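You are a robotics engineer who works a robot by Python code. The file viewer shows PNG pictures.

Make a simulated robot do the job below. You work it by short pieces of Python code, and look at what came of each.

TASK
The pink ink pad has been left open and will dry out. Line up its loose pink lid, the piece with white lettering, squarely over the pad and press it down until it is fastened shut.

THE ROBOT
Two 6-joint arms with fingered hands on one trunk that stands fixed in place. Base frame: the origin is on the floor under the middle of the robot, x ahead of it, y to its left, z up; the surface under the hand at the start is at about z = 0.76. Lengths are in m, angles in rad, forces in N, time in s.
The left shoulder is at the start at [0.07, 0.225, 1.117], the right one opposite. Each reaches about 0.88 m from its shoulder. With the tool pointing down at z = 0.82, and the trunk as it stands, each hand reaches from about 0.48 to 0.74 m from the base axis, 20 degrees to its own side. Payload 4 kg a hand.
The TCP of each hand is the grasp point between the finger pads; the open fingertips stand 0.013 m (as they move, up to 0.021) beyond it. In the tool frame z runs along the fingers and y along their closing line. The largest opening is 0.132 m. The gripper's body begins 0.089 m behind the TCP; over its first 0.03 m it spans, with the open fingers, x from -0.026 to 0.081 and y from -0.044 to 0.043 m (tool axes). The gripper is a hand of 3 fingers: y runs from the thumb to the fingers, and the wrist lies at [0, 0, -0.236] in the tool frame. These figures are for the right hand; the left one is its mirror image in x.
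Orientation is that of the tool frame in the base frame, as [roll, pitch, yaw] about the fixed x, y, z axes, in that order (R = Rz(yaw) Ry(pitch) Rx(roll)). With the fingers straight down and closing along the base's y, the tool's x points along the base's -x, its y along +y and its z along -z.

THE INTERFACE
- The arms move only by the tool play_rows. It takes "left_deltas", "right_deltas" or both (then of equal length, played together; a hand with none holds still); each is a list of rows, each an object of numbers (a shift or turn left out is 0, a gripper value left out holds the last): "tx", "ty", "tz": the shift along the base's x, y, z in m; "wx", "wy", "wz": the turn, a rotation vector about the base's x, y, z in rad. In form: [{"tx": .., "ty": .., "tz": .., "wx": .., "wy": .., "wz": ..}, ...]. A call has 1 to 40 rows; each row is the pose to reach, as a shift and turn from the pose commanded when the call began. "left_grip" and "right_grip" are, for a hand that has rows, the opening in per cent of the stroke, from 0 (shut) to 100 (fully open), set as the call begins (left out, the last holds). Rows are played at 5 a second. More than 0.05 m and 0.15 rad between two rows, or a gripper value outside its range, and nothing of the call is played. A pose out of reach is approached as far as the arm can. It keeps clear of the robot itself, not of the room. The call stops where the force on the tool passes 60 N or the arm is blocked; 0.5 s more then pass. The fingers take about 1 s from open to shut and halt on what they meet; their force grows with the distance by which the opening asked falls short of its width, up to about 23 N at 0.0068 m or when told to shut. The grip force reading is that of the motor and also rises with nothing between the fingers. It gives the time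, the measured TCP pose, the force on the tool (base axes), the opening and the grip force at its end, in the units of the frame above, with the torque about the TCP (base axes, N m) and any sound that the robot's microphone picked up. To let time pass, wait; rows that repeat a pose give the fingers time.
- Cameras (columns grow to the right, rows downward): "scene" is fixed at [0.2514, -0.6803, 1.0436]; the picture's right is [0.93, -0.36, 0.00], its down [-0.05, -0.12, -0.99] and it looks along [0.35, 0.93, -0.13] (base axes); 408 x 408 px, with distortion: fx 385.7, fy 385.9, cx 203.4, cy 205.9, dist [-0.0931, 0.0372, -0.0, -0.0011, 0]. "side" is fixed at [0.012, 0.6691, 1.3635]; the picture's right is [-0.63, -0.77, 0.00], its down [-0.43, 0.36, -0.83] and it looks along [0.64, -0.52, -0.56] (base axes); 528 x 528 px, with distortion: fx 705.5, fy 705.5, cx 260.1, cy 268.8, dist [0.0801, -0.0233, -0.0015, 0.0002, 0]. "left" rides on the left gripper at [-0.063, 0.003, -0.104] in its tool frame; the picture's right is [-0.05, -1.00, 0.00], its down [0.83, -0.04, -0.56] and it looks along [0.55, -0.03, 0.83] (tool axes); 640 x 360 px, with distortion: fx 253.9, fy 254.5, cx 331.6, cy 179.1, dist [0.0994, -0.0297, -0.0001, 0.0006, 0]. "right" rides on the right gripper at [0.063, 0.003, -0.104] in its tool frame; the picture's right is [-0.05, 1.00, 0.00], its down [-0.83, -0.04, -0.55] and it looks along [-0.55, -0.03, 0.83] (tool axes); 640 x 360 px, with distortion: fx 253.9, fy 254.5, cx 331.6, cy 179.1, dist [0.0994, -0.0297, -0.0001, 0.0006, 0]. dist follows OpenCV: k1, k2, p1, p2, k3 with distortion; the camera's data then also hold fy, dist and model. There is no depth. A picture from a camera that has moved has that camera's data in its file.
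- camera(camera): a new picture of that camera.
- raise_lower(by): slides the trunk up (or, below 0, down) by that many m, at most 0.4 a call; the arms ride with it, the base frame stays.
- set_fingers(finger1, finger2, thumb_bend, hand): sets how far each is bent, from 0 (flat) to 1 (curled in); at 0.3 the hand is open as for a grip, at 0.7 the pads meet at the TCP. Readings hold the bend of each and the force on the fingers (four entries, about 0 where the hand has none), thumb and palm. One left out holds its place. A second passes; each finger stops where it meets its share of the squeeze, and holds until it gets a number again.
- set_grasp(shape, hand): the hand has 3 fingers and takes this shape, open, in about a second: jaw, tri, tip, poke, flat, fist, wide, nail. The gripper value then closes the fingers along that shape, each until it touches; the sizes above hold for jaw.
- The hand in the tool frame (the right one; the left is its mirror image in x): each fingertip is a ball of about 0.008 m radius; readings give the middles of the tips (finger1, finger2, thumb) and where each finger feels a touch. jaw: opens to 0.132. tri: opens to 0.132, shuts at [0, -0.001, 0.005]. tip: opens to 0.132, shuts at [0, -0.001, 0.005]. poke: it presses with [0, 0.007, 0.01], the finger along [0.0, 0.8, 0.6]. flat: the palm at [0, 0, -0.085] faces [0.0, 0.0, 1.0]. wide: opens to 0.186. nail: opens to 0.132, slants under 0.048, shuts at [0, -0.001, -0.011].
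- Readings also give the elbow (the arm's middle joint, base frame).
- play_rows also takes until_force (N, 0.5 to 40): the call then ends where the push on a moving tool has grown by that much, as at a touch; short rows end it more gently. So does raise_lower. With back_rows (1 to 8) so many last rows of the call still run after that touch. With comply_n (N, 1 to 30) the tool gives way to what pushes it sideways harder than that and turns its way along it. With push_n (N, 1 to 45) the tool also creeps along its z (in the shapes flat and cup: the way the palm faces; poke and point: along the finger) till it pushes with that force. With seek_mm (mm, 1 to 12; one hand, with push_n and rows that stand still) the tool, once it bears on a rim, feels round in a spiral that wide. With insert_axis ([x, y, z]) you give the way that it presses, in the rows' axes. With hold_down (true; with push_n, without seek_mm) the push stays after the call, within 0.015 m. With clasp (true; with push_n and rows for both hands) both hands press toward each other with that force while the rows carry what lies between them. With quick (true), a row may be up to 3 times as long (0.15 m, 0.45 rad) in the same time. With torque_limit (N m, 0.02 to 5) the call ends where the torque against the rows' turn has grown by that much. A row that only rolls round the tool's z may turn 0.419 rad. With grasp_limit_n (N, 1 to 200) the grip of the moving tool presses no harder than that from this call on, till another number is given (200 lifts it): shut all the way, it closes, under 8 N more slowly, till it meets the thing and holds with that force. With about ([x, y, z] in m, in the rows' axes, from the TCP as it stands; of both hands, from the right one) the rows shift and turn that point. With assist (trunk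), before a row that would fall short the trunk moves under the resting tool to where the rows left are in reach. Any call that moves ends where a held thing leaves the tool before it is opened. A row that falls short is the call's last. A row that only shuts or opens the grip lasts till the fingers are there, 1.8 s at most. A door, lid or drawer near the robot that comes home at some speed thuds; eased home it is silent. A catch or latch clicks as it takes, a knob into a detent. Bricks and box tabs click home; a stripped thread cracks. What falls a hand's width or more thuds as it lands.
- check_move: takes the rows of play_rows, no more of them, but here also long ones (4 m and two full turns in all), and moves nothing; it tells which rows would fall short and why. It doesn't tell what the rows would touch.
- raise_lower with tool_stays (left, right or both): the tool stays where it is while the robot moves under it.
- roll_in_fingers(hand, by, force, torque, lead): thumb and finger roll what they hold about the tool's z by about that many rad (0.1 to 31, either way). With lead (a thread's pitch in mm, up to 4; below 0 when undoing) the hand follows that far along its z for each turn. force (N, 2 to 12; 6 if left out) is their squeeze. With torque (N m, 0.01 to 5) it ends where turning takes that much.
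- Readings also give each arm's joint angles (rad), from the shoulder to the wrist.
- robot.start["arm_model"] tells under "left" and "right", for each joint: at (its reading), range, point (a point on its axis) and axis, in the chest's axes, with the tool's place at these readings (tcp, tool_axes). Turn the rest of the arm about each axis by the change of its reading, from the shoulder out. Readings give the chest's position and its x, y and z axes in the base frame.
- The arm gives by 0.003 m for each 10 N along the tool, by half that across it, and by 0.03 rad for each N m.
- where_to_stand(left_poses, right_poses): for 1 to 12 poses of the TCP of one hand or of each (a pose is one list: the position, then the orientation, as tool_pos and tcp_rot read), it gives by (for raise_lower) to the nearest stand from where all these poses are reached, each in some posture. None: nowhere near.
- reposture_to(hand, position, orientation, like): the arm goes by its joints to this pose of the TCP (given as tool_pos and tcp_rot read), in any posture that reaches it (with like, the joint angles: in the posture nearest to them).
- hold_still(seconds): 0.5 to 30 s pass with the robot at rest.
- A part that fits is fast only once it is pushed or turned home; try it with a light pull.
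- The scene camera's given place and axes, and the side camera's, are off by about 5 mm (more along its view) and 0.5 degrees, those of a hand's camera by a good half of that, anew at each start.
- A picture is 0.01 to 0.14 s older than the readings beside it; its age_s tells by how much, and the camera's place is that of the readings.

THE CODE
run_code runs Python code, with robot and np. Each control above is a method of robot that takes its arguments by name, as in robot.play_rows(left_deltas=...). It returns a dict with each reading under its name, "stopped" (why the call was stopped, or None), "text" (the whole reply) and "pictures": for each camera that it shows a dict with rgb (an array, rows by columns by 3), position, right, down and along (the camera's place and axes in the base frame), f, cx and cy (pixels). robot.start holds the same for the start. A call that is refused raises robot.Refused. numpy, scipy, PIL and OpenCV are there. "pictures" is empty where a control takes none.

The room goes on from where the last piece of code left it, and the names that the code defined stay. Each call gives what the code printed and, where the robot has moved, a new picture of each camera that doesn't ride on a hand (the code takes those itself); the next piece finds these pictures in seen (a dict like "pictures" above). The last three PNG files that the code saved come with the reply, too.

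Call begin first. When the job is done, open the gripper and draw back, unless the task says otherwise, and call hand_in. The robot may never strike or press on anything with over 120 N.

Request:
begin()

```text
The code runs in /workdir/runs/start0.
time: 0.0
left_tool_pos: [0.6581, 0.2243, 0.9385]
left_tcp_rot: [-3.141, -0.002, 3.141]
left_contact_force: [0.3, -0.2, 0.0]
left_moment: [0.0, 0.0, -0.01]
left_opening: 0.132
left_gripper_force: 0.1
left_shape: jaw
left_bend: [0.3, 0.3, 0.3]
left_finger forces: [0.1, 0.0, 0.0, 0.0, 0.0, 0.0]
left_fingertips: [[-0.0118, 0.0732, 0.0046], [0.0114, 0.0742, 0.0045], [0.0003, -0.0747, 0.0038]]
left_joint angles: [2.258, 0.0, 0.0, 1.14, 0.0, -1.101, 1.571]
left_elbow: [0.3349, 0.2252, 1.2979]
right_tool_pos: [0.6589, -0.2247, 0.938]
right_tcp_rot: [-3.14, -0.002, 3.14]
right_contact_force: [0.2, -0.1, 0.6]
right_moment: [0.0, 0.0, 0.0]
right_opening: 0.132
right_gripper_force: 0.0
right_shape: jaw
right_bend: [0.3, 0.3, 0.3]
right_finger forces: [0.0, 0.0, 0.1, 0.1, 0.0, 0.0]
right_fingertips: [[0.0111, 0.0739, 0.0058], [-0.0119, 0.0745, 0.0053], [-0.0001, -0.0744, 0.0045]]
right_joint angles: [2.26, 0.0, 0.0, 1.14, 0.0, -1.103, -1.571]
right_elbow: [0.3381, -0.2246, 1.2981]
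trunk travel left (down, up): [-0.65, 0.19]
chest position: [0.0225, -0.0007, 1.1163]
chest axes: [[0.9998, 0.0, -0.0192], [0.0, 1.0, 0.0], [0.0192, 0.0, 0.9998]]
at 0 s; pictures: scene, side
```

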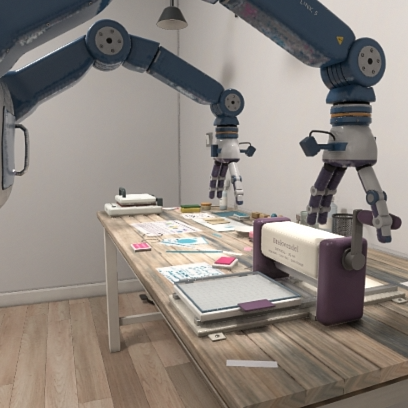

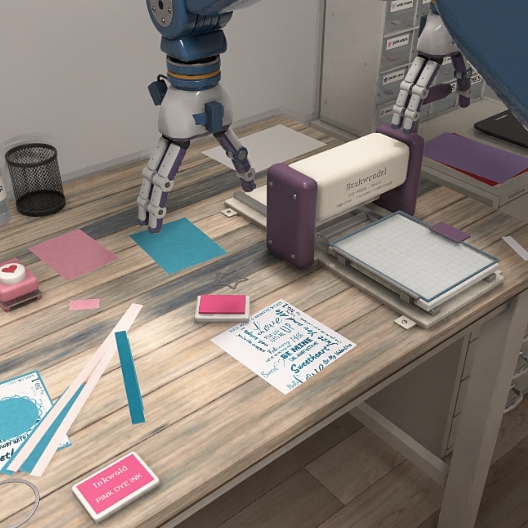

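```python
from PIL import Image
import cv2
print(robot.start.keys())
print(robot.start['arm_model'])
def save(p,name,scale=1,crop=None):
    im=Image.fromarray(np.asarray(p['rgb']).astype(np.uint8))
    if crop: im=im.crop(crop)
    if scale!=1: im=im.resize((int(im.width*scale),int(im.height*scale)),Image.BICUBIC)
    im.save(name)
L=robot.camera(camera='left'); print(L['text'])
p=L['pictures']['left']; print({k:v for k,v in p.items() if k!='rgb'})
save(p,'l.png',2)
s=robot.start['pictures']['side']; print({k:v for k,v in s.items() if k!='rgb'})
save(s,'s.png',3,(40,250,380,528))
s=robot.start['pictures']['scene']
save(s,'sc.png',5,(100,200,280,310))
```

```text
dict_keys(['stopped', 'text', 'time', 'left_tool_pos', 'left_tcp_rot', 'left_contact_force', 'left_moment', 'left_opening', 'left_gripper_force', 'left_shape', 'left_bend', 'left_finger forces', 'left_fingertips', 'left_joint angles', 'left_elbow', 'right_tool_pos', 'right_tcp_rot', 'right_contact_force', 'right_moment', 'right_opening', 'right_gripper_force', 'right_shape', 'right_bend', 'right_finger forces', 'right_fingertips', 'right_joint angles', 'right_elbow', 'trunk travel left (down, up)', 'chest position', 'chest axes', 'pictures', 'arm_model'])
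{'left': {'at': [2.25793, 0.0, 0.0, 1.13918, -0.00035, -1.10095, 1.57115], 'range': [[-1.15192, 2.96706], [-0.40143, 2.56563], [0.0, 0.0], [0.03491, 2.51327], [-2.86234, 2.86234], [-2.00713, 2.00713], [-3.00197, 3.00197]], 'point': [[0.0485, 0.155, 0.0014], [0.0485, 0.225, 0.0014], [0.1221, 0.225, 0.0642], [0.3134, 0.225, 0.1879], [0.4181, 0.225, 0.1725], [0.6141, 0.225, 0.0819], [0.6161, 0.225, 0.027]], 'axis': [[0.0, -1.0, 0.0], [-0.649, 0.0, 0.7608], [0.0, 0.0, 0.0], [0.0, 1.0, 0.0], [-0.9077, 0.0, 0.4195], [-0.0001, -1.0, -0.0003], [-0.0369, -0.0003, 0.9993]], 'slides': [False, False, False, False, False, False, False], 'tcp': [0.6228, 0.2251, -0.1542], 'tool_axes': [[-0.9993, -0.0002, -0.0369], [-0.0002, 1.0, 0.0003], [0.0369, 0.0003, -0.9993]]}, 'right': {'at': [2.26003, 0.0, 0.0, 1.13918, 0.0, -1.10357, -1.5708], 'range': [[-1.15192, 2.96706], [-0.40143, 2.56563], [0.0, 0.0], [0.03491, 2.51327], [-2.86234, 2.86234], [-2.00713, 2.00713], [-3.00197, 3.00197]], 'point': [[0.0485, -0.155, 0.0014], [0.0485, -0.225, 0.0014], [0.122, -0.225, 0.0643], [0.313, -0.225, 0.1884], [0.4178, -0.225, 0.1733], [0.6139, -0.225, 0.0831], [0.6159, -0.225, 0.0282]], 'axis': [[0.0, -1.0, 0.0], [0.6506, 0.0, -0.7594], [0.0, 0.0, 0.0], [0.0, 1.0, 0.0], [0.9086, 0.0, -0.4176], [0.0, -1.0, 0.0], [0.0364, 0.0, -0.9993]], 'slides': [False, False, False, False, False, False, False], 'tcp': [0.6225, -0.225, -0.1531], 'tool_axes': [[-0.9993, 0.0001, -0.0364], [0.0001, 1.0, 0.0], [0.0364, 0.0, -0.9993]]}}
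taken
{'position': array([0.7222, 0.2283, 1.0422]), 'right': array([ 5.260e-02, -9.986e-01, -1.000e-04]), 'down': array([-0.8299, -0.0437,  0.5561]), 'along': array([-0.5553, -0.0291, -0.8312]), 'f': 253.9, 'cx': 331.6, 'cy': 179.1, 'fy': 254.5, 'dist': array([ 0.0994, -0.0297, -0.0001,  0.0006,  0.    ]), 'model': 'radial', 'age_s': 0.027}
{'position': array([0.012 , 0.6691, 1.3635]), 'right': array([-0.6342, -0.7731,  0.    ]), 'down': array([-0.434 ,  0.3561, -0.8275]), 'along': array([ 0.6398, -0.5249, -0.5614]), 'f': 705.5, 'cx': 260.1, 'cy': 268.8, 'fy': 705.5, 'dist': array([ 0.0801, -0.0233, -0.0015,  0.0002,  0.    ]), 'model': 'radial', 'age_s': 0.1}
at 0 s; pictures: l.png, s.png, sc.png
```

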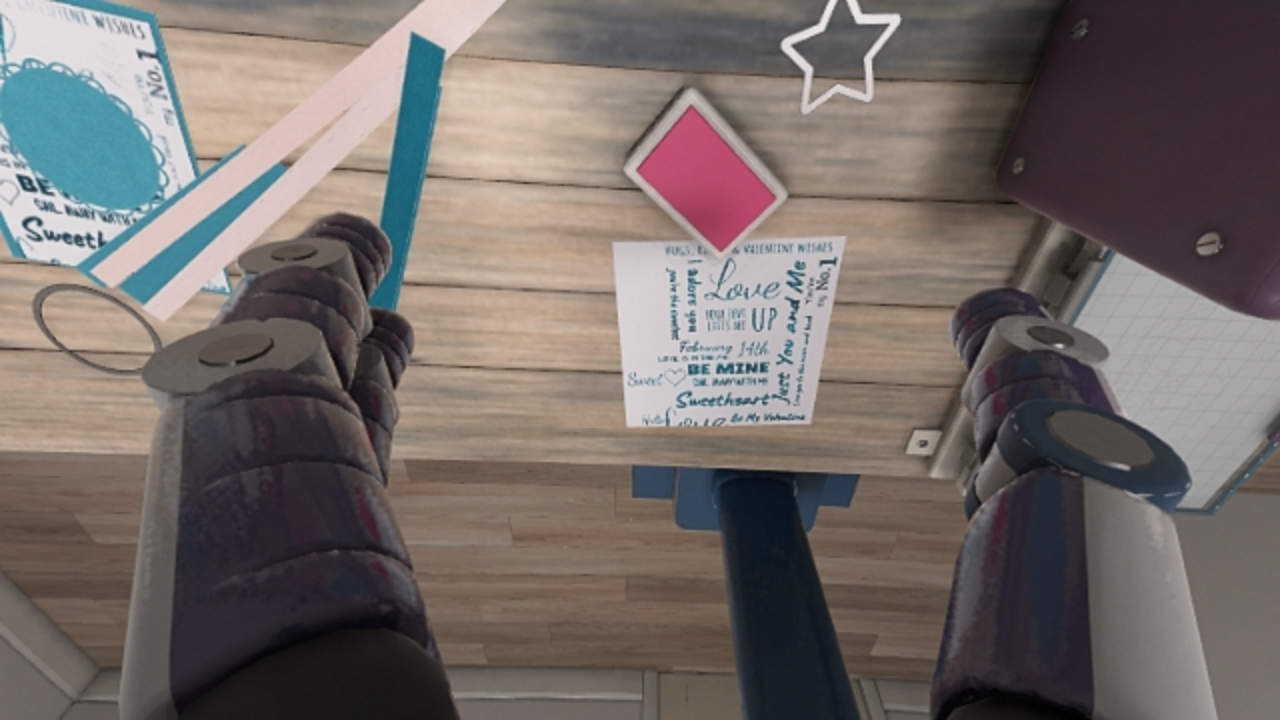

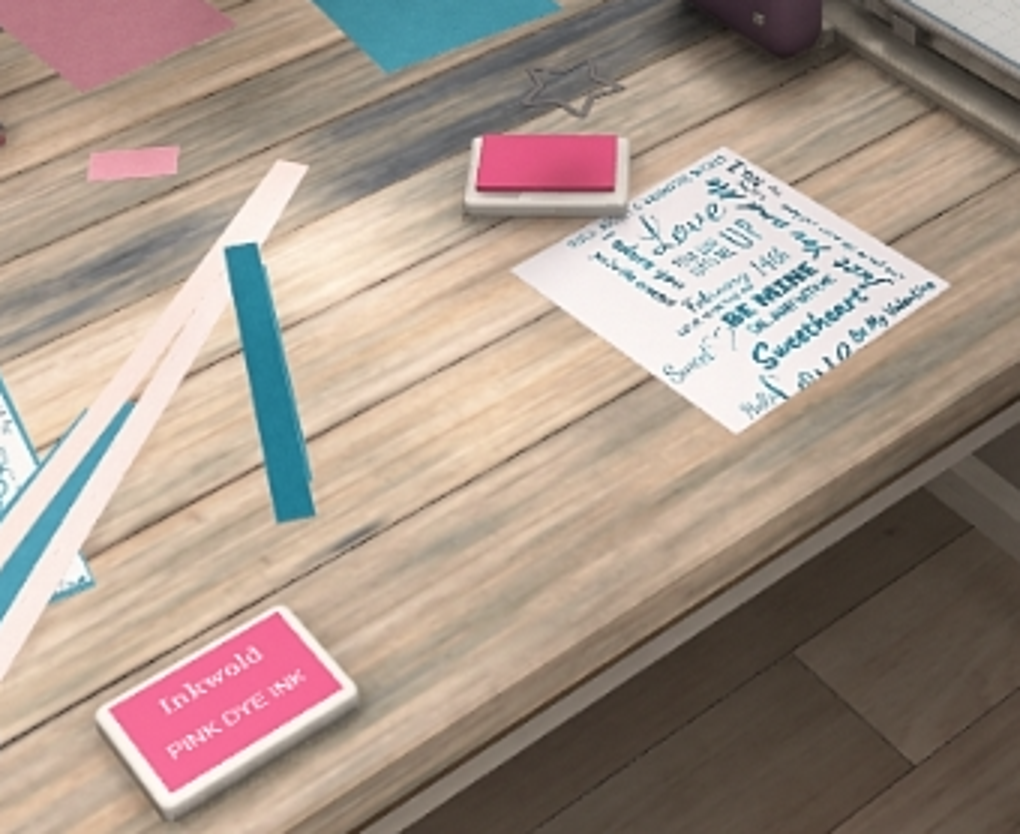

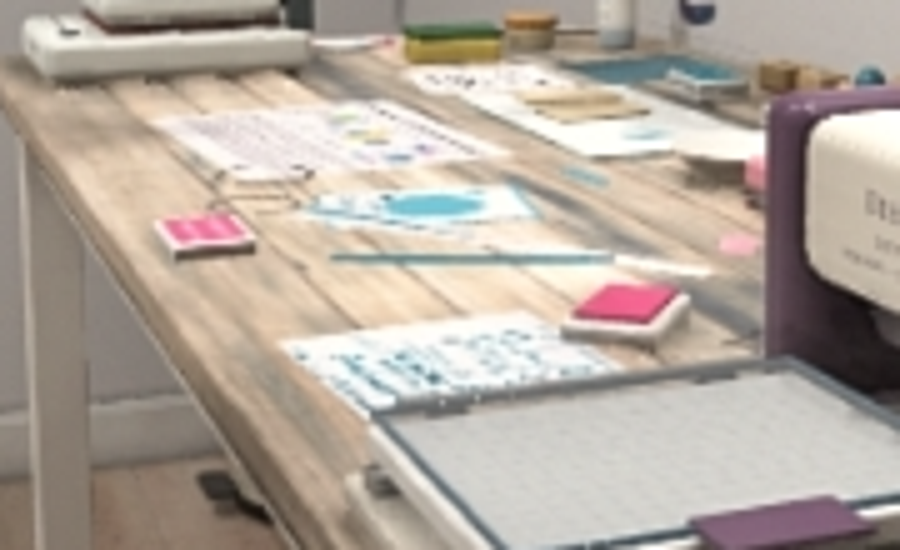

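```python
from scipy.spatial.transform import Rotation as Rot
def Kof(p): return np.array([[p['f'],0,p['cx']],[0,p.get('fy',p['f']),p['cy']],[0,0,1.]])
def Rof(p):
    M=np.array([p['right'],p['down'],p['along']]).T
    u,_,vt=np.linalg.svd(M); return u@vt
def ray(p,uv):
    n=cv2.undistortPoints(np.array(uv,float).reshape(-1,1,2),Kof(p),np.array(p['dist'],float)).reshape(-1,2)
    d=np.c_[n,np.ones(len(n))]@Rof(p).T
    return d
def onz(p,uv,z):
    d=ray(p,uv); o=np.array(p['position']); t=(z-o[2])/d[:,2]
    return o+d*t[:,None]
def proj(p,P):
    P=np.array(P,float).reshape(-1,3); c=(P-np.array(p['position']))@Rof(p)
    return cv2.projectPoints(c,np.zeros(3),np.zeros(3),Kof(p),np.array(p['dist'],float))[0].reshape(-1,2)
def tri(obs):
    A=np.zeros((3,3));b=np.zeros(3)
    for p,uv in obs:
        d=ray(p,[uv])[0]; d/=np.linalg.norm(d); M=np.eye(3)-np.outer(d,d); A+=M; b+=M@np.array(p['position'])
    return np.linalg.solve(A,b)
np.set_printoptions(precision=4,suppress=True)
S=robot.start['pictures']['side']; SC=robot.start['pictures']['scene']; L0=p
lid_s=np.array([(110,712),(278,610),(338,686),(172,795)])/3+[40,250]
pad_s=np.array([(481,135),(618,135),(615,186),(476,186)])/3+[40,250]
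pad_l=np.array([(692,104),(776,197),(722,254),(636,170)])/2
for z in (0.77,0.78):
    print(z); print(onz(S,lid_s,z)); print(onz(S,pad_s,z)); print(onz(L0,pad_l,z))
for i in range(4): print(tri([(S,pad_s[i]),(L0,pad_l[i])]))
card_s=np.array([(512,270),(724,147),(948,286),(736,433)])/3+[40,250]
card_l=np.array([(612,242),(846,236),(811,425),(627,427)])/2
for i in range(4): print(tri([(S,card_s[i]),(L0,card_l[i])]))
```

```text
0.77
[[0.4997 0.5112 0.77  ]
 [0.5018 0.4447 0.77  ]
 [0.4594 0.4461 0.77  ]
 [0.4567 0.511  0.77  ]]
[[0.691  0.2219 0.77  ]
 [0.6498 0.1718 0.77  ]
 [0.6198 0.1973 0.77  ]
 [0.6602 0.2465 0.77  ]]
[[0.6859 0.2127 0.77  ]
 [0.6451 0.1649 0.77  ]
 [0.6126 0.1893 0.77  ]
 [0.655  0.2388 0.77  ]]
0.78
[[0.4915 0.5138 0.78  ]
 [0.4935 0.4485 0.78  ]
 [0.4518 0.4498 0.78  ]
 [0.4492 0.5136 0.78  ]]
[[0.6795 0.2294 0.78  ]
 [0.6391 0.1801 0.78  ]
 [0.6095 0.2053 0.78  ]
 [0.6492 0.2536 0.78  ]]
[[0.6872 0.2133 0.78  ]
 [0.6479 0.1672 0.78  ]
 [0.6166 0.1908 0.78  ]
 [0.6575 0.2384 0.78  ]]
[0.6885 0.2173 0.7706]
[0.6475 0.169  0.772 ]
[0.6163 0.1942 0.7729]
[0.6576 0.2427 0.7707]
[0.6133 0.256  0.7566]
[0.6236 0.1229 0.7579]
[0.4838 0.1132 0.7587]
[0.473  0.2458 0.7579]
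at 0 s; pictures: none, as the robot has not moved
```

```python
last=robot.start
def pose(r=None,h='left'):
    r=r or last
    return np.array(r[h+'_tool_pos']),Rot.from_euler('xyz',r[h+'_tcp_rot'])
def Rdown(yaw_deg): return Rot.from_euler('z',yaw_deg,degrees=True)*Rot.from_matrix(np.diag([-1.,1,-1]))
cmd=[np.array([0.6585,0.2248,0.9385]),Rdown(0)]
def mkrows(P,R,step=0.03,astep=0.12,frm=None,hold=0):
    P0,R0=frm or cmd
    d=np.array(P)-P0; w=(R*R0.inv()).as_rotvec()
    n=max(1,int(np.ceil(max(np.linalg.norm(d)/step,np.linalg.norm(w)/astep))))
    rows=[dict(zip(['tx','ty','tz','wx','wy','wz'],map(float,np.r_[d,w]*(i+1)/n))) for i in range(n)]
    return rows+[rows[-1]]*hold
def brief(r):
    P,R=pose(r)
    print('t',r['time'],'stop',r['stopped'],'P',P,'rot',r['left_tcp_rot'],'F',r['left_contact_force'],'M',r['left_moment'],'open',r['left_opening'],'gf',r['left_gripper_force'],'ff',r['left_finger forces'])
def go(P,R,step=0.03,astep=0.12,hold=0,verbose=False,**kw):
    global last,cmd
    rows=mkrows(P,R,step,astep,hold=hold)
    r=robot.play_rows(left_deltas=rows,**kw); last=r
    if r['stopped'] is None: cmd=[np.array(P,float),R]
    else: cmd=list(pose(r)); print('STOPPED:',r['stopped'])
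    brief(r)
    if verbose: print(r['text'])
    return r
shots={}
def shot(name,scale=2,fn=None):
    r=robot.camera(camera='left'); p=r['pictures']['left']; p['tool']=pose(last); shots[name]=p
    save(p,fn or name+'.png',scale); return p
for P,yaw in [((0.652,0.204,0.78),50),((0.476,0.479,0.772),90),((0.476,0.479,0.772),0),((0.652,0.204,0.78),-40)]:
    print(robot.check_move(left_deltas=mkrows(P,Rdown(yaw)))['text'])
print(onz(S,[(267,255),(300,270),(314,262)],0.76))
r=go((0.652,0.204,0.88),Rdown(50),hold=2,verbose=True)
shot('pad1')
```

```text
every row is in reach
left fingertips at the last pose, as now bent (base frame): [[0.603, 0.261, 0.775], [0.587, 0.243, 0.775], [0.709, 0.156, 0.776]]
left hand would fall short: row 13, 14 (row 13: joint 6 at its end (1 is at the shoulder); short by 0.007 m and 0.035 rad; another posture of the arm reaches the last pose; with assist the robot looks for a place from which the rows are in reach)
left fingertips at the last pose, as now bent (base frame): [[0.402, 0.491, 0.767], [0.402, 0.467, 0.767], [0.551, 0.479, 0.768]]
every row is in reach
left fingertips at the last pose, as now bent (base frame): [[0.488, 0.553, 0.767], [0.464, 0.553, 0.767], [0.476, 0.404, 0.768]]
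every row is in reach
left fingertips at the last pose, as now bent (base frame): [[0.708, 0.253, 0.775], [0.69, 0.269, 0.775], [0.604, 0.147, 0.776]]
[[0.7227 0.072  0.76  ]
 [0.6588 0.0601 0.76  ]
 [0.6614 0.0286 0.76  ]]
t 3.0 stop None P [0.6519 0.2036 0.8794] rot [3.136, 0.001, -2.267] F [-0.4, 0.1, 0.2] M [-0.01, 0.03, -0.02] open 0.132 gf 0.1 ff [0.1, 0.1, 0.0, 0.0, 0.0, 0.0]
time: 3.0
left_tool_pos: [0.6519, 0.2036, 0.8794]
left_tcp_rot: [3.136, 0.001, -2.267]
left_contact_force: [-0.4, 0.1, 0.2]
left_mean force: [-0.06, -0.15, -0.25]
left_moment: [-0.01, 0.03, -0.02]
left_opening: 0.132
left_gripper_force: 0.1
left_shape: jaw
left_bend: [0.3, 0.3, 0.3]
left_finger forces: [0.1, 0.1, 0.0, 0.0, 0.0, 0.0]
left_fingertips: [[-0.0118, 0.0732, 0.0046], [0.0114, 0.0742, 0.0045], [0.0003, -0.0747, 0.0038]]
left_joint angles: [2.189, -0.047, 0.0, 1.203, 0.028, -0.97, 2.468]
left_elbow: [0.352, 0.2115, 1.2804]
right_tool_pos: [0.6586, -0.2246, 0.9379]
right_tcp_rot: [-3.14, -0.004, 3.14]
right_contact_force: [0.0, 0.1, -0.6]
right_mean force: [0.07, 0.07, 0.06]
right_moment: [0.02, -0.01, -0.01]
right_opening: 0.132
right_gripper_force: 0.0
right_shape: jaw
right_bend: [0.3, 0.3, 0.3]
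right_finger forces: [0.1, 0.1, 0.0, 0.0, 0.0, 0.1]
right_fingertips: [[0.0111, 0.0739, 0.0058], [-0.0119, 0.0745, 0.0053], [-0.0001, -0.0744, 0.0045]]
right_joint angles: [2.26, 0.0, 0.0, 1.138, 0.0, -1.105, -1.571]
right_elbow: [0.3381, -0.2246, 1.2981]
left joints allow a turn about the tool's z of: [5.411, -0.524]
trunk travel left (down, up): [-0.65, 0.19]
chest position: [0.0225, -0.0007, 1.1163]
chest axes: [[0.9998, 0.0, -0.0193], [0.0, 1.0, 0.0], [0.0193, 0.0, 0.9998]]
at 3 s; pictures: scene, side, pad1.png
```

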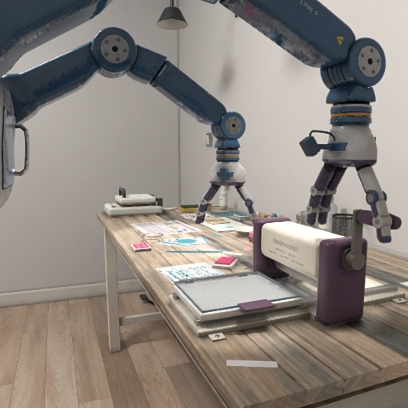

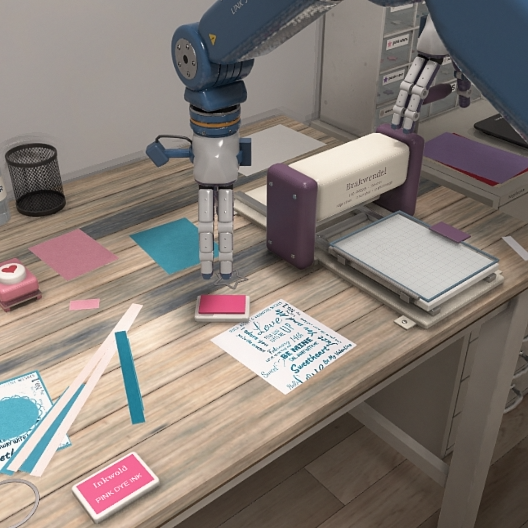

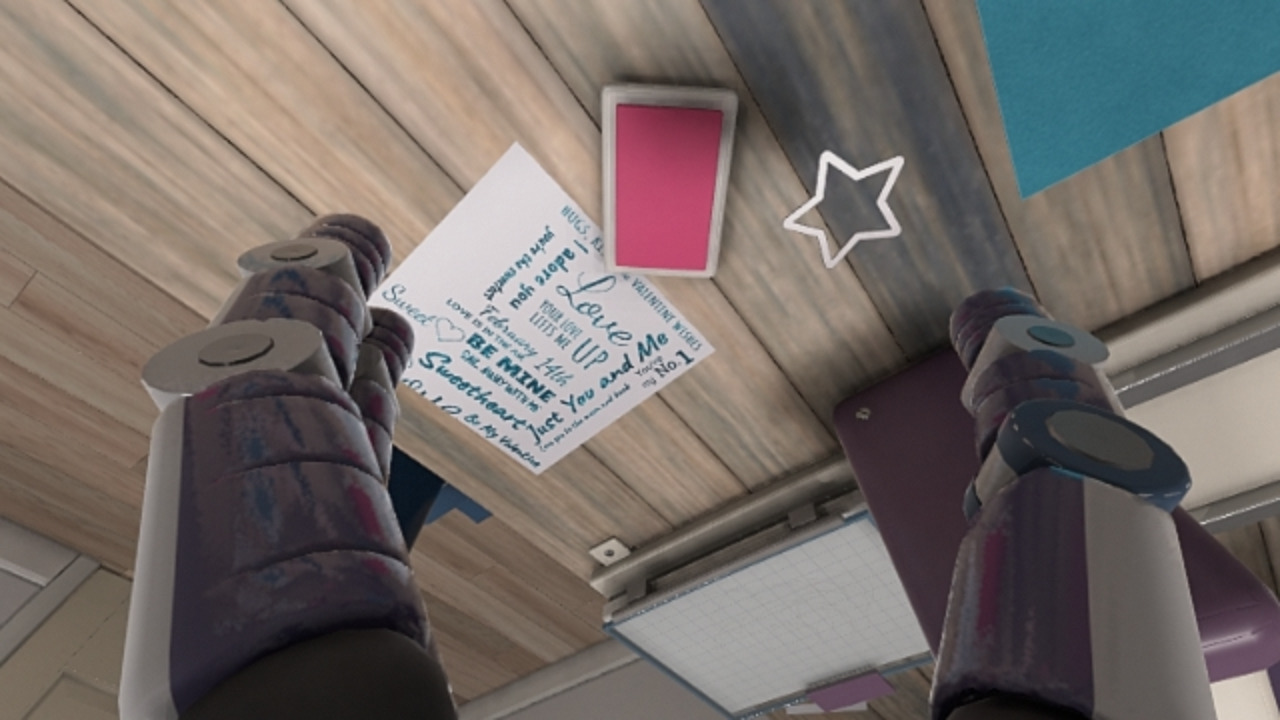

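```python
r=go((0.652,0.204,0.815),Rdown(50),hold=2)
p=shot('pad2'); save(p,'pad2.png',5,(240,40,440,240))
r=go((0.652,0.204,0.815),Rdown(5),hold=2)
p=shot('pad3'); save(p,'pad3.png',5,(240,40,440,240))
r=go((0.652,0.204,0.815),Rdown(-40),hold=2)
p=shot('pad4'); save(p,'pad4.png',5,(240,40,440,240))
```

```text
t 4.3 stop None P [0.6499 0.2039 0.8139] rot [3.136, 0.001, -2.267] F [-0.5, 0.6, 0.1] M [-0.03, 0.0, 0.01] open 0.132 gf 0.1 ff [0.1, 0.0, 0.1, 0.1, 0.1, 0.0]
t 6.1 stop None P [0.6526 0.2044 0.8143] rot [3.137, -0.003, -3.049] F [-0.5, -0.1, 0.3] M [0.02, -0.04, 0.03] open 0.132 gf 0.1 ff [0.0, 0.1, 0.0, 0.0, 0.0, 0.1]
t 8.4 stop None P [0.6524 0.2052 0.8157] rot [-3.14, 0.003, 2.443] F [-0.5, -0.2, 0.7] M [-0.01, 0.02, -0.02] open 0.132 gf 0.0 ff [0.0, 0.0, 0.0, 0.0, 0.0, 0.0]
at 8 s; pictures: scene, side, pad2.png, pad3.png, pad4.png
```

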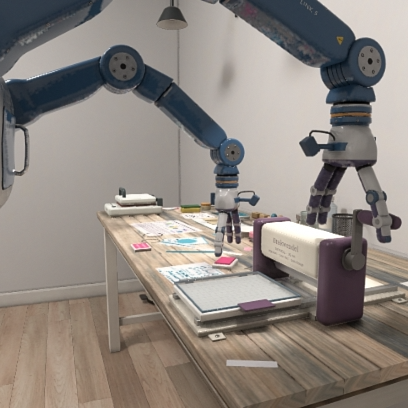

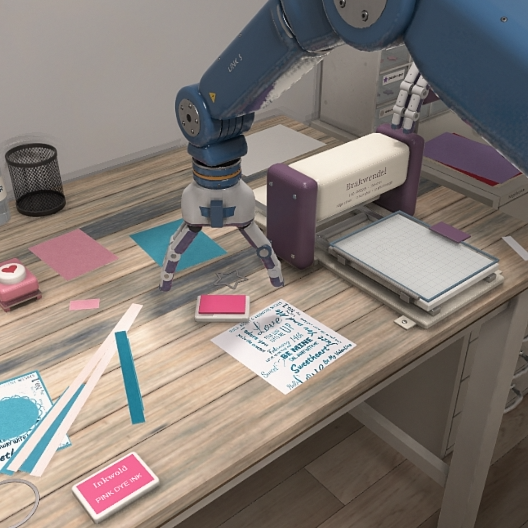

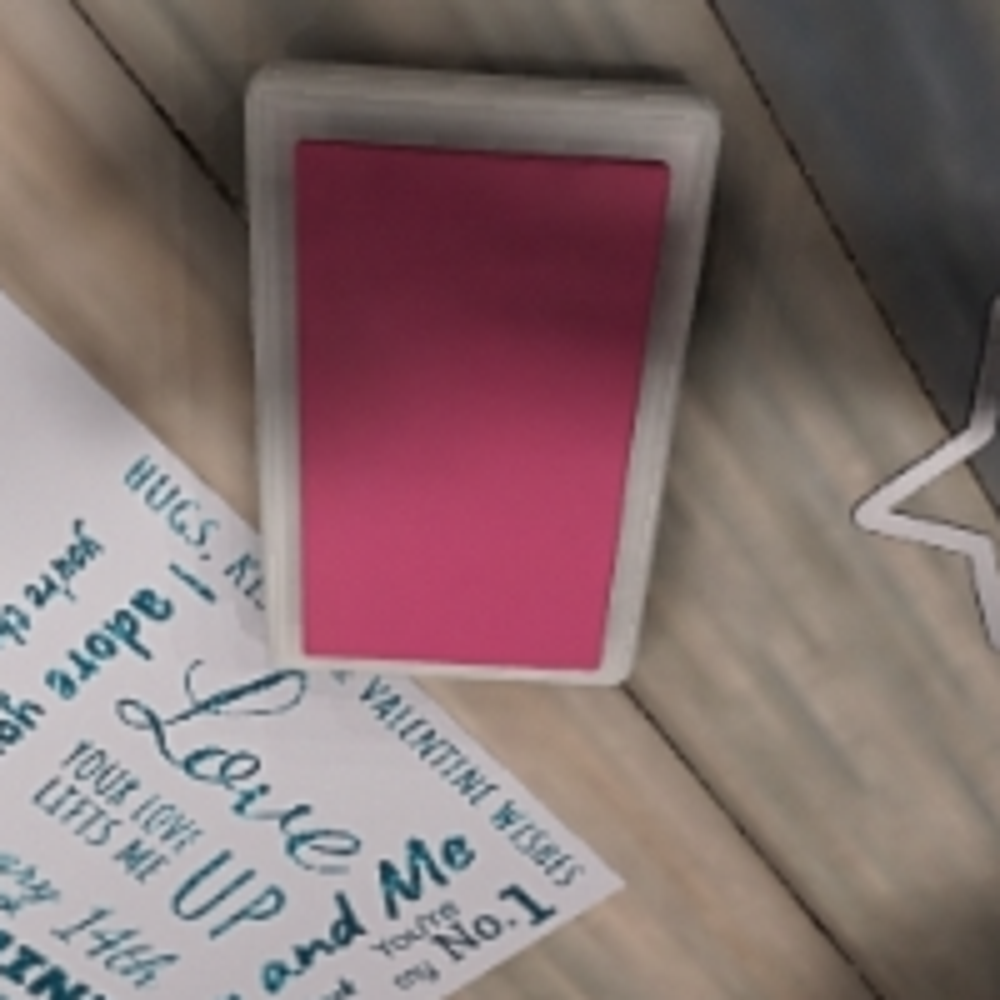

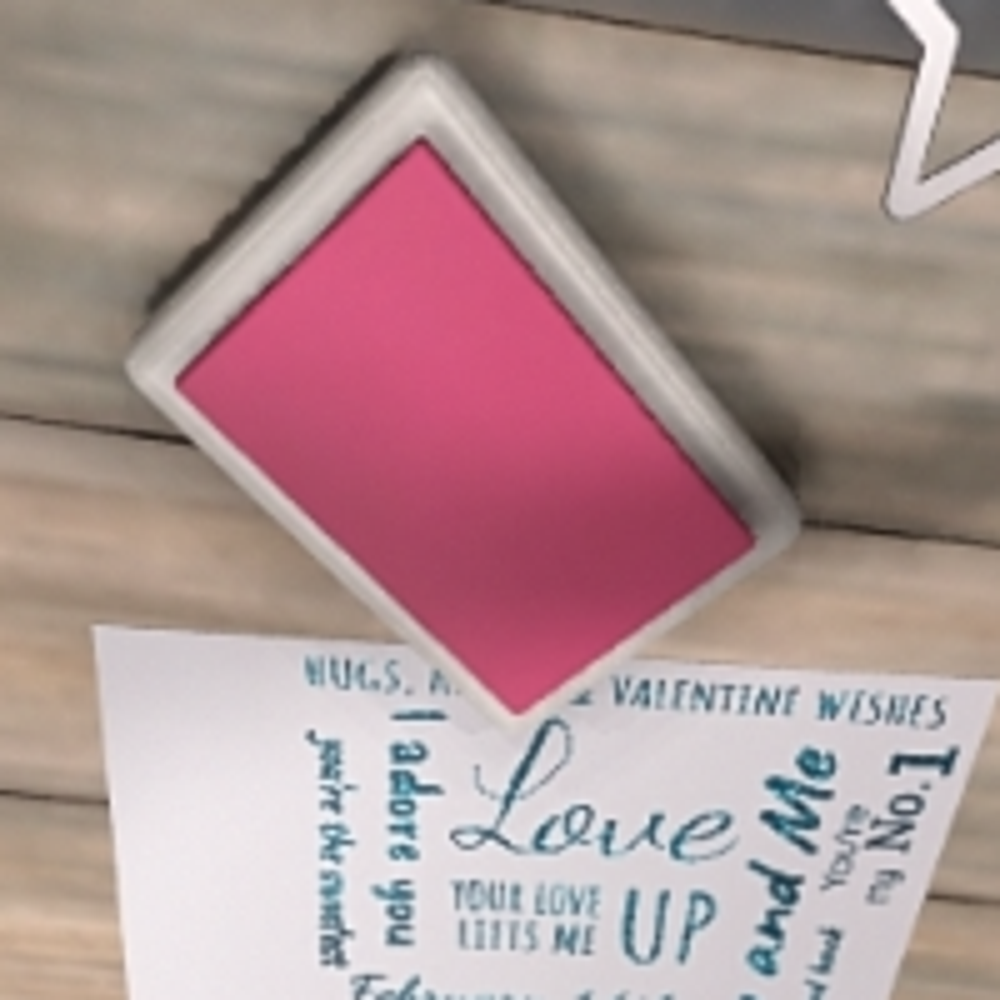

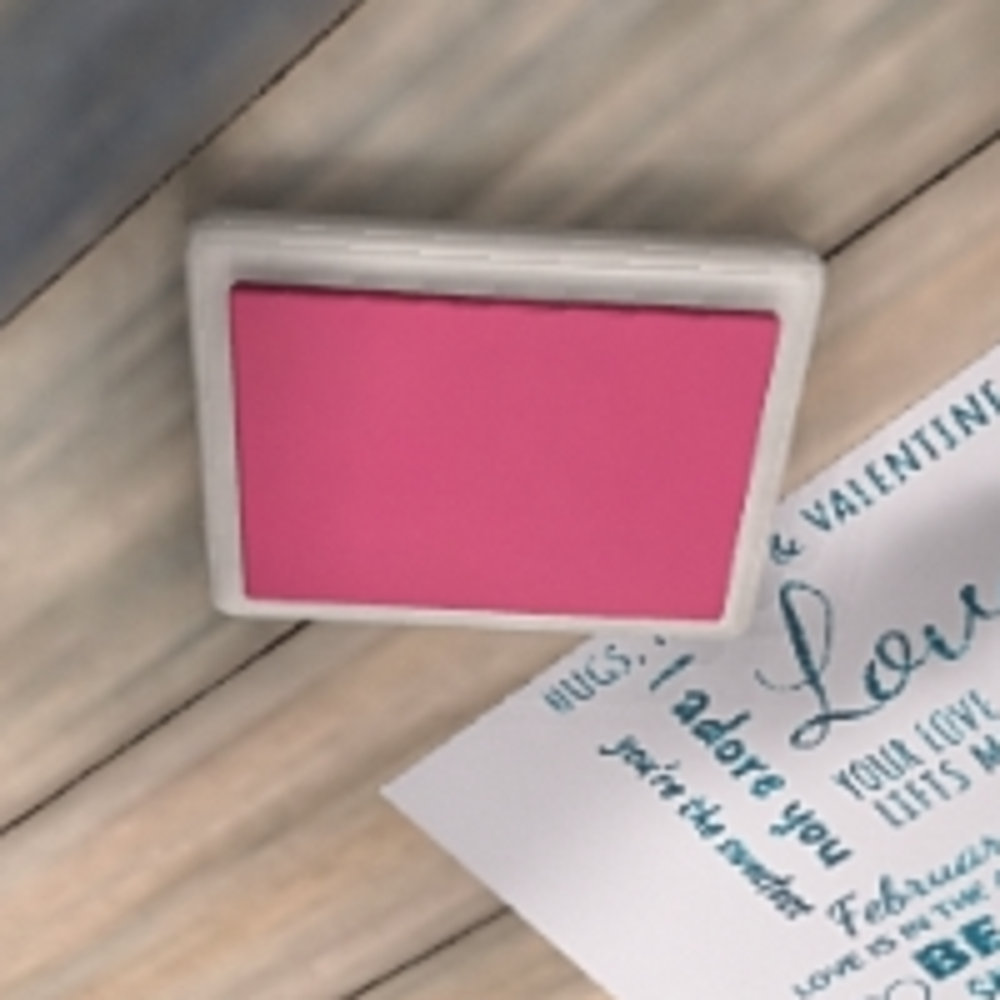

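```python
r=go((0.652,0.204,0.87),Rdown(-40),hold=2)
p=shot('pad5')
r=go((0.476,0.479,0.87),Rdown(0),hold=2)
p=shot('lid1')
r=go((0.476,0.479,0.815),Rdown(0),hold=2)
p=shot('lid2'); save(p,'lid2.png',5,(240,40,440,240))
r=go((0.476,0.479,0.815),Rdown(75),hold=2)
p=shot('lid3'); save(p,'lid3.png',5,(240,40,440,240))
```

```text
t 9.3 stop None P [0.6512 0.2034 0.8702] rot [-3.14, 0.003, 2.443] F [1.5, 0.0, 0.2] M [0.05, -0.01, 0.0] open 0.132 gf 0.0 ff [0.0, 0.0, 0.0, 0.0, 0.0, 0.0]
t 12.3 stop None P [0.4756 0.4785 0.8703] rot [-3.14, -0.005, 3.141] F [0.7, 0.2, -0.1] M [0.0, 0.01, 0.01] open 0.132 gf 0.0 ff [0.0, 0.0, 0.1, 0.0, 0.0, 0.0]
t 13.2 stop None P [0.4762 0.4805 0.815 ] rot [-3.14, -0.005, 3.141] F [0.0, -0.6, 0.0] M [-0.02, -0.01, -0.02] open 0.132 gf 0.0 ff [0.1, 0.0, 0.1, 0.0, 0.0, 0.1]
t 15.8 stop None P [0.4761 0.4797 0.8148] rot [3.141, 0.002, -1.833] F [-0.1, 0.0, 0.2] M [0.02, 0.01, 0.01] open 0.132 gf 0.2 ff [0.1, 0.1, 0.0, 0.0, 0.1, 0.0]
at 16 s; pictures: scene, side, lid1.png, lid2.png, lid3.png
```

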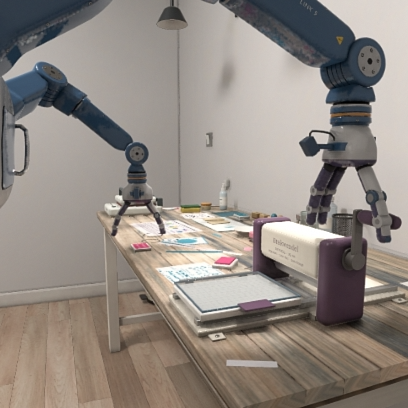

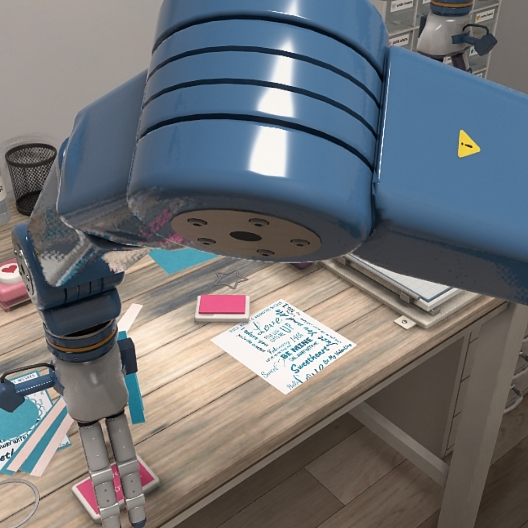

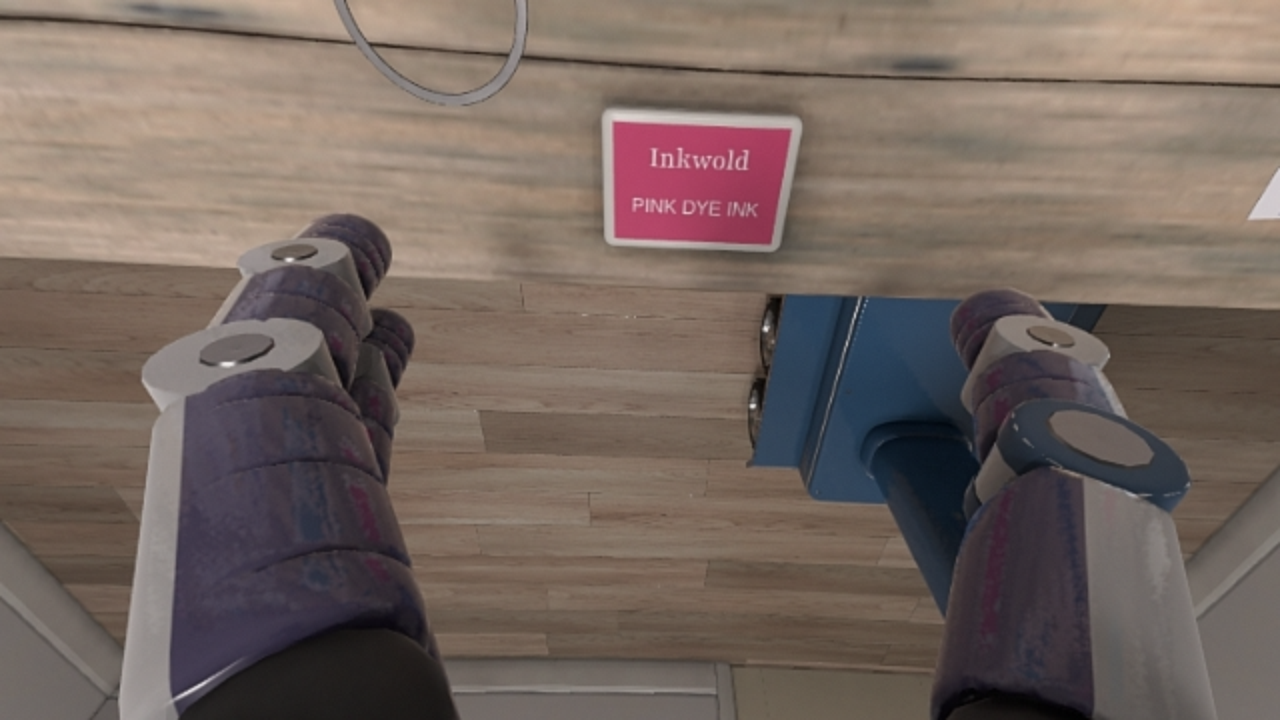

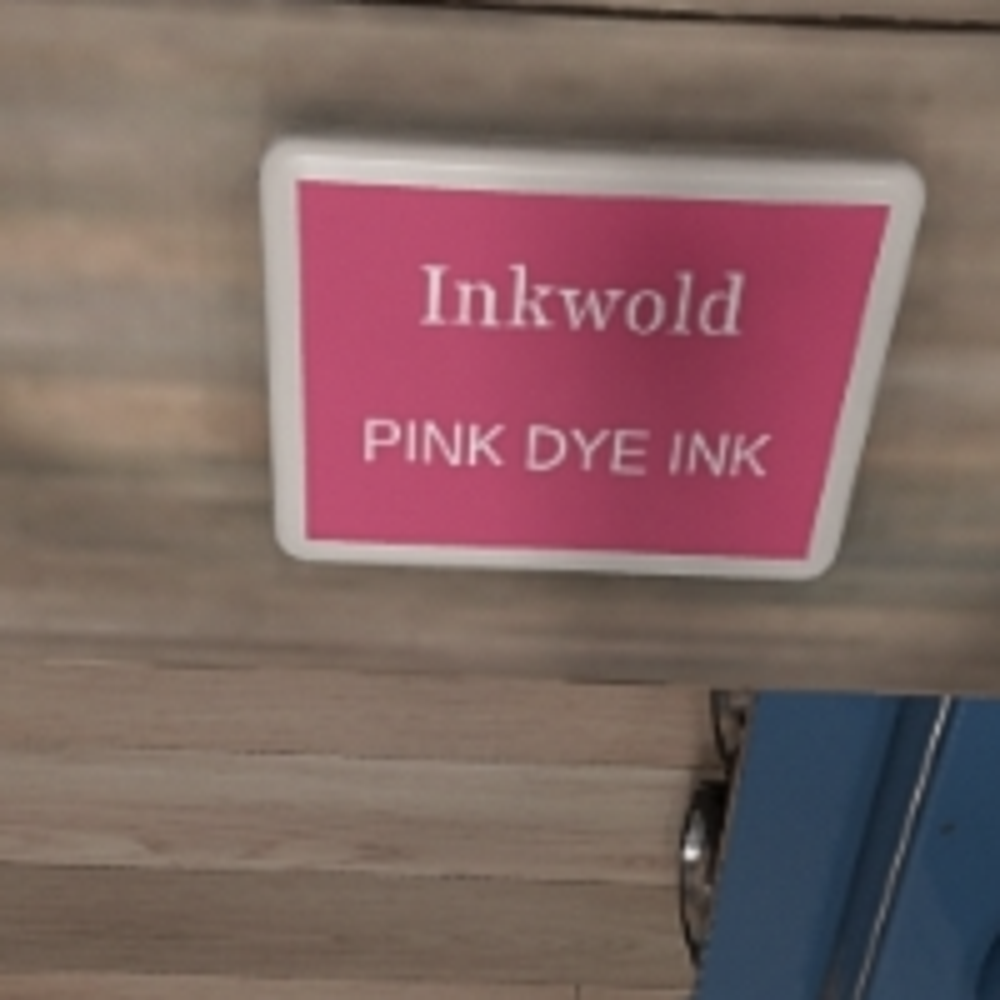

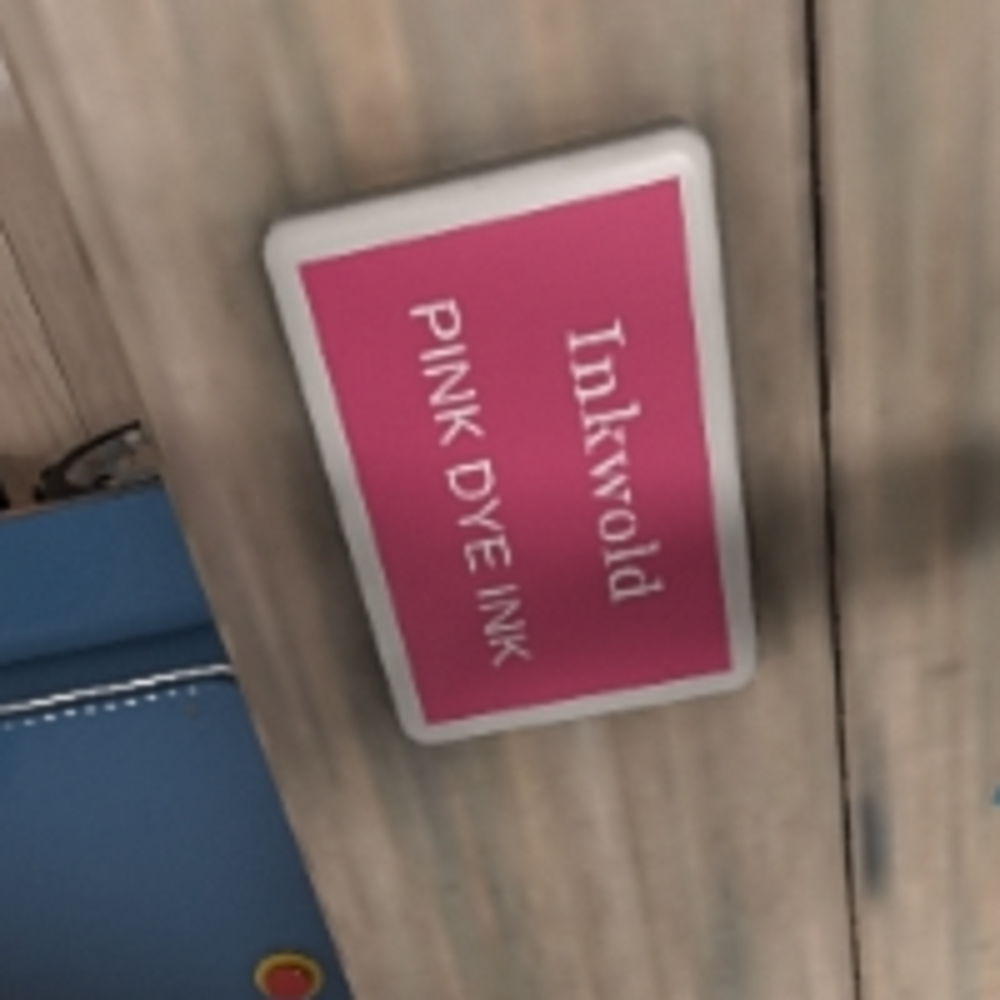

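```python
r=go((0.476,0.479,0.83),Rdown(-75),hold=2)
p=shot('lid4')
r=go((0.476,0.479,0.82),Rdown(-150),hold=2)
p=shot('lid5')
r=go((0.476,0.479,0.82),Rdown(-60),hold=0)
r=go((0.55,0.479,0.81),Rdown(0),hold=2)
p=shot('lid6'); save(p,'lid6.png',6,(260,160,420,300))

from scipy import ndimage as ndi
def pinkness(rgb):
    a=np.asarray(rgb,float)
    return (a[...,0]-a[...,1])/(a.sum(-1)/3+10)
def quad(p,Pc,thr=0.45):
    k=pinkness(p['rgb']); m=ndi.binary_fill_holes(k>thr)
    lab,n=ndi.label(m); uv=proj(p,Pc)[0]
    l=lab[int(uv[1]),int(uv[0])]
    m=(lab==l).astype(np.uint8)
    c=max(cv2.findContours(m,cv2.RETR_EXTERNAL,cv2.CHAIN_APPROX_NONE)[0],key=len)
    hull=cv2.convexHull(c)
    for e in np.arange(1,15,.5):
        q=cv2.approxPolyDP(hull,e,True).reshape(-1,2).astype(float)
        if len(q)==4: break
    return refine(p,q)
def edgepts(p,a,b,cen,t0=0.1,t1=0.9,w=3.0):
    G=np.asarray(p['rgb'],float)[...,1]
    G=(G/255)**1.0
    n=np.array([-(b-a)[1],(b-a)[0]]); n/=np.linalg.norm(n)
    if n@((a+b)/2-cen)<0: n=-n
    s=np.arange(-w,w+.01,0.1); out=[]
    for t in np.linspace(t0,t1,max(8,int(np.linalg.norm(b-a)*(t1-t0)))):
        c=a+(b-a)*t; pts=c+s[:,None]*n
        v=ndi.map_coordinates(G,[pts[:,1],pts[:,0]],order=1)
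        g=ndi.gaussian_filter1d(v,5,order=1,mode='nearest'); i=np.argmax(g)
        ww=np.clip(g-0.5*g[i],0,None); out.append(c+n*(ww@s/ww.sum()))
    return np.array(out)
def und(p,uv): return cv2.undistortPoints(np.array(uv,float).reshape(-1,1,2),Kof(p),np.array(p['dist'],float)).reshape(-1,2)
def redist(p,n): return cv2.projectPoints(np.c_[n,np.ones(len(n))],np.zeros(3),np.zeros(3),Kof(p),np.array(p['dist'],float))[0].reshape(-1,2)
def refine(p,q):
    for it in range(2):
        ls=[]
        for i in range(4):
            e=und(p,edgepts(p,q[i],q[(i+1)%4],q.mean(0)))
            vx,vy,x0,y0=cv2.fitLine((e*p['f']).astype(np.float32),cv2.DIST_HUBER,0.3,0.001,0.001).ravel()
            ls.append(np.array([-vy,vx,(vy*x0-vx*y0)/p['f']],float))
        c=np.array([np.cross(ls[i-1],ls[i]) for i in range(4)]); q=redist(p,c[:,:2]/c[:,2:])
    return q
def rect(c,yaw,L,W):
    u=np.array([np.cos(yaw),np.sin(yaw),0]); v=np.array([-u[1],u[0],0])
    return np.array([np.array(c)+u*a*L/2+v*b*W/2 for a,b in [(1,1),(-1,1),(-1,-1),(1,-1)]])
def order(p,q,C):
    pr=proj(p,C); return np.array([q[np.argmin(np.linalg.norm(q-x,axis=1))] for x in pr])
shots['pad0']=L0; L0['tool']=pose(robot.start)
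padC=rect((0.652,0.204,0.772),np.radians(50),0.064,0.04); lidC=rect((0.479,0.475,0.768),np.radians(90),0.066,0.043)
Q={}
for n,p in shots.items():
    C=padC if n.startswith('pad') else lidC
    Q[n]=order(p,quad(p,C.mean(0)),C)
    W=onz(p,Q[n],C[0,2]); print(n,W.mean(0),np.linalg.norm(W-np.roll(W,-1,0),axis=1),np.degrees(np.arctan2(*(W[0]-W[1]+W[3]-W[2])[[1,0]])))
    P,R=p['tool']; print('    cam in tool',R.inv().apply(p['position']-P),R.inv().apply(p['along']))
```

```text
t 20.7 stop None P [0.4753 0.4778 0.8306] rot [-3.134, 0.004, 1.827] F [0.9, 0.0, 1.0] M [-0.01, -0.02, 0.02] open 0.132 gf 0.1 ff [0.1, 0.0, 0.0, 0.0, 0.0, 0.0]
t 23.4 stop None P [0.4744 0.4809 0.8202] rot [3.142, 0.008, 0.524] F [-0.2, -0.5, -0.2] M [-0.03, -0.01, 0.03] open 0.132 gf 0.1 ff [0.0, 0.1, 0.1, 0.0, 0.0, 0.0]
t 26.6 stop None P [0.4772 0.4796 0.8198] rot [-3.141, 0.003, 2.097] F [-0.5, -0.4, 0.1] M [0.03, 0.01, 0.0] open 0.132 gf 0.0 ff [0.1, 0.0, 0.1, 0.0, 0.1, 0.1]
t 29.0 stop None P [0.55   0.4805 0.8083] rot [-3.133, -0.004, 3.138] F [0.1, -0.5, 0.0] M [0.0, 0.01, 0.0] open 0.132 gf 0.1 ff [0.0, 0.0, 0.0, 0.0, 0.1, 0.1]
pad1 [0.6529 0.2058 0.772 ] [0.0644 0.0408 0.0644 0.0404] 49.728391537764495
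    cam in tool [-0.0638  0.0038 -0.1056] [ 0.5559 -0.0303  0.8307]
pad2 [0.6519 0.2042 0.772 ] [0.0648 0.0408 0.0649 0.0407] 49.759518517240956
    cam in tool [-0.0618  0.0024 -0.1052] [ 0.5553 -0.0298  0.8311]
pad3 [0.6511 0.2032 0.772 ] [0.0645 0.0412 0.0647 0.041 ] 49.82607994148504
    cam in tool [-0.0618  0.0042 -0.1053] [ 0.552  -0.03    0.8334]
pad4 [0.6465 0.2021 0.772 ] [0.0645 0.0418 0.0645 0.0417] 49.748577199404664
    cam in tool [-0.062   0.0015 -0.1054] [ 0.556  -0.0289  0.8307]
pad5 [0.6481 0.202  0.772 ] [0.0642 0.0415 0.0642 0.0413] 49.784236587823955
    cam in tool [-0.0632  0.0034 -0.1055] [ 0.5562 -0.0306  0.8305]
lid1 [0.4848 0.4678 0.768 ] [0.0657 0.0437 0.0658 0.0438] 90.14185812994543
    cam in tool [-0.0654  0.0058 -0.1035] [ 0.5547 -0.0294  0.8314]
lid2 [0.4829 0.4659 0.768 ] [0.0663 0.044  0.0661 0.0441] 90.23572890293418
    cam in tool [-0.0619  0.0025 -0.1041] [ 0.5556 -0.0297  0.8308]
lid3 [0.4842 0.4719 0.768 ] [0.0663 0.0441 0.0663 0.0441] 90.08770394168468
    cam in tool [-0.0626  0.0033 -0.1047] [ 0.5546 -0.0289  0.8317]
lid4 [0.4782 0.4665 0.768 ] [0.0663 0.0441 0.0663 0.0442] 90.03737996817681
    cam in tool [-0.0621  0.005  -0.1041] [ 0.5566 -0.0261  0.8304]
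lid5 [0.4772 0.4723 0.768 ] [0.0664 0.0443 0.0664 0.0442] 90.20721338539268
    cam in tool [-0.0613  0.0046 -0.1047] [ 0.5541 -0.0274  0.8321]
lid6 [0.4822 0.4674 0.768 ] [0.0667 0.0443 0.0665 0.0442] 90.4645243176496
    cam in tool [-0.0626  0.0033 -0.1064] [ 0.5524 -0.0267  0.8332]
pad0 [0.6507 0.2024 0.772 ] [0.0638 0.0406 0.0639 0.0406] 49.805208682168264
    cam in tool [-0.0639  0.004  -0.1038] [ 0.5536 -0.0289  0.8323]
at 29 s; pictures: scene, side, lid4.png, lid5.png, lid6.png
```

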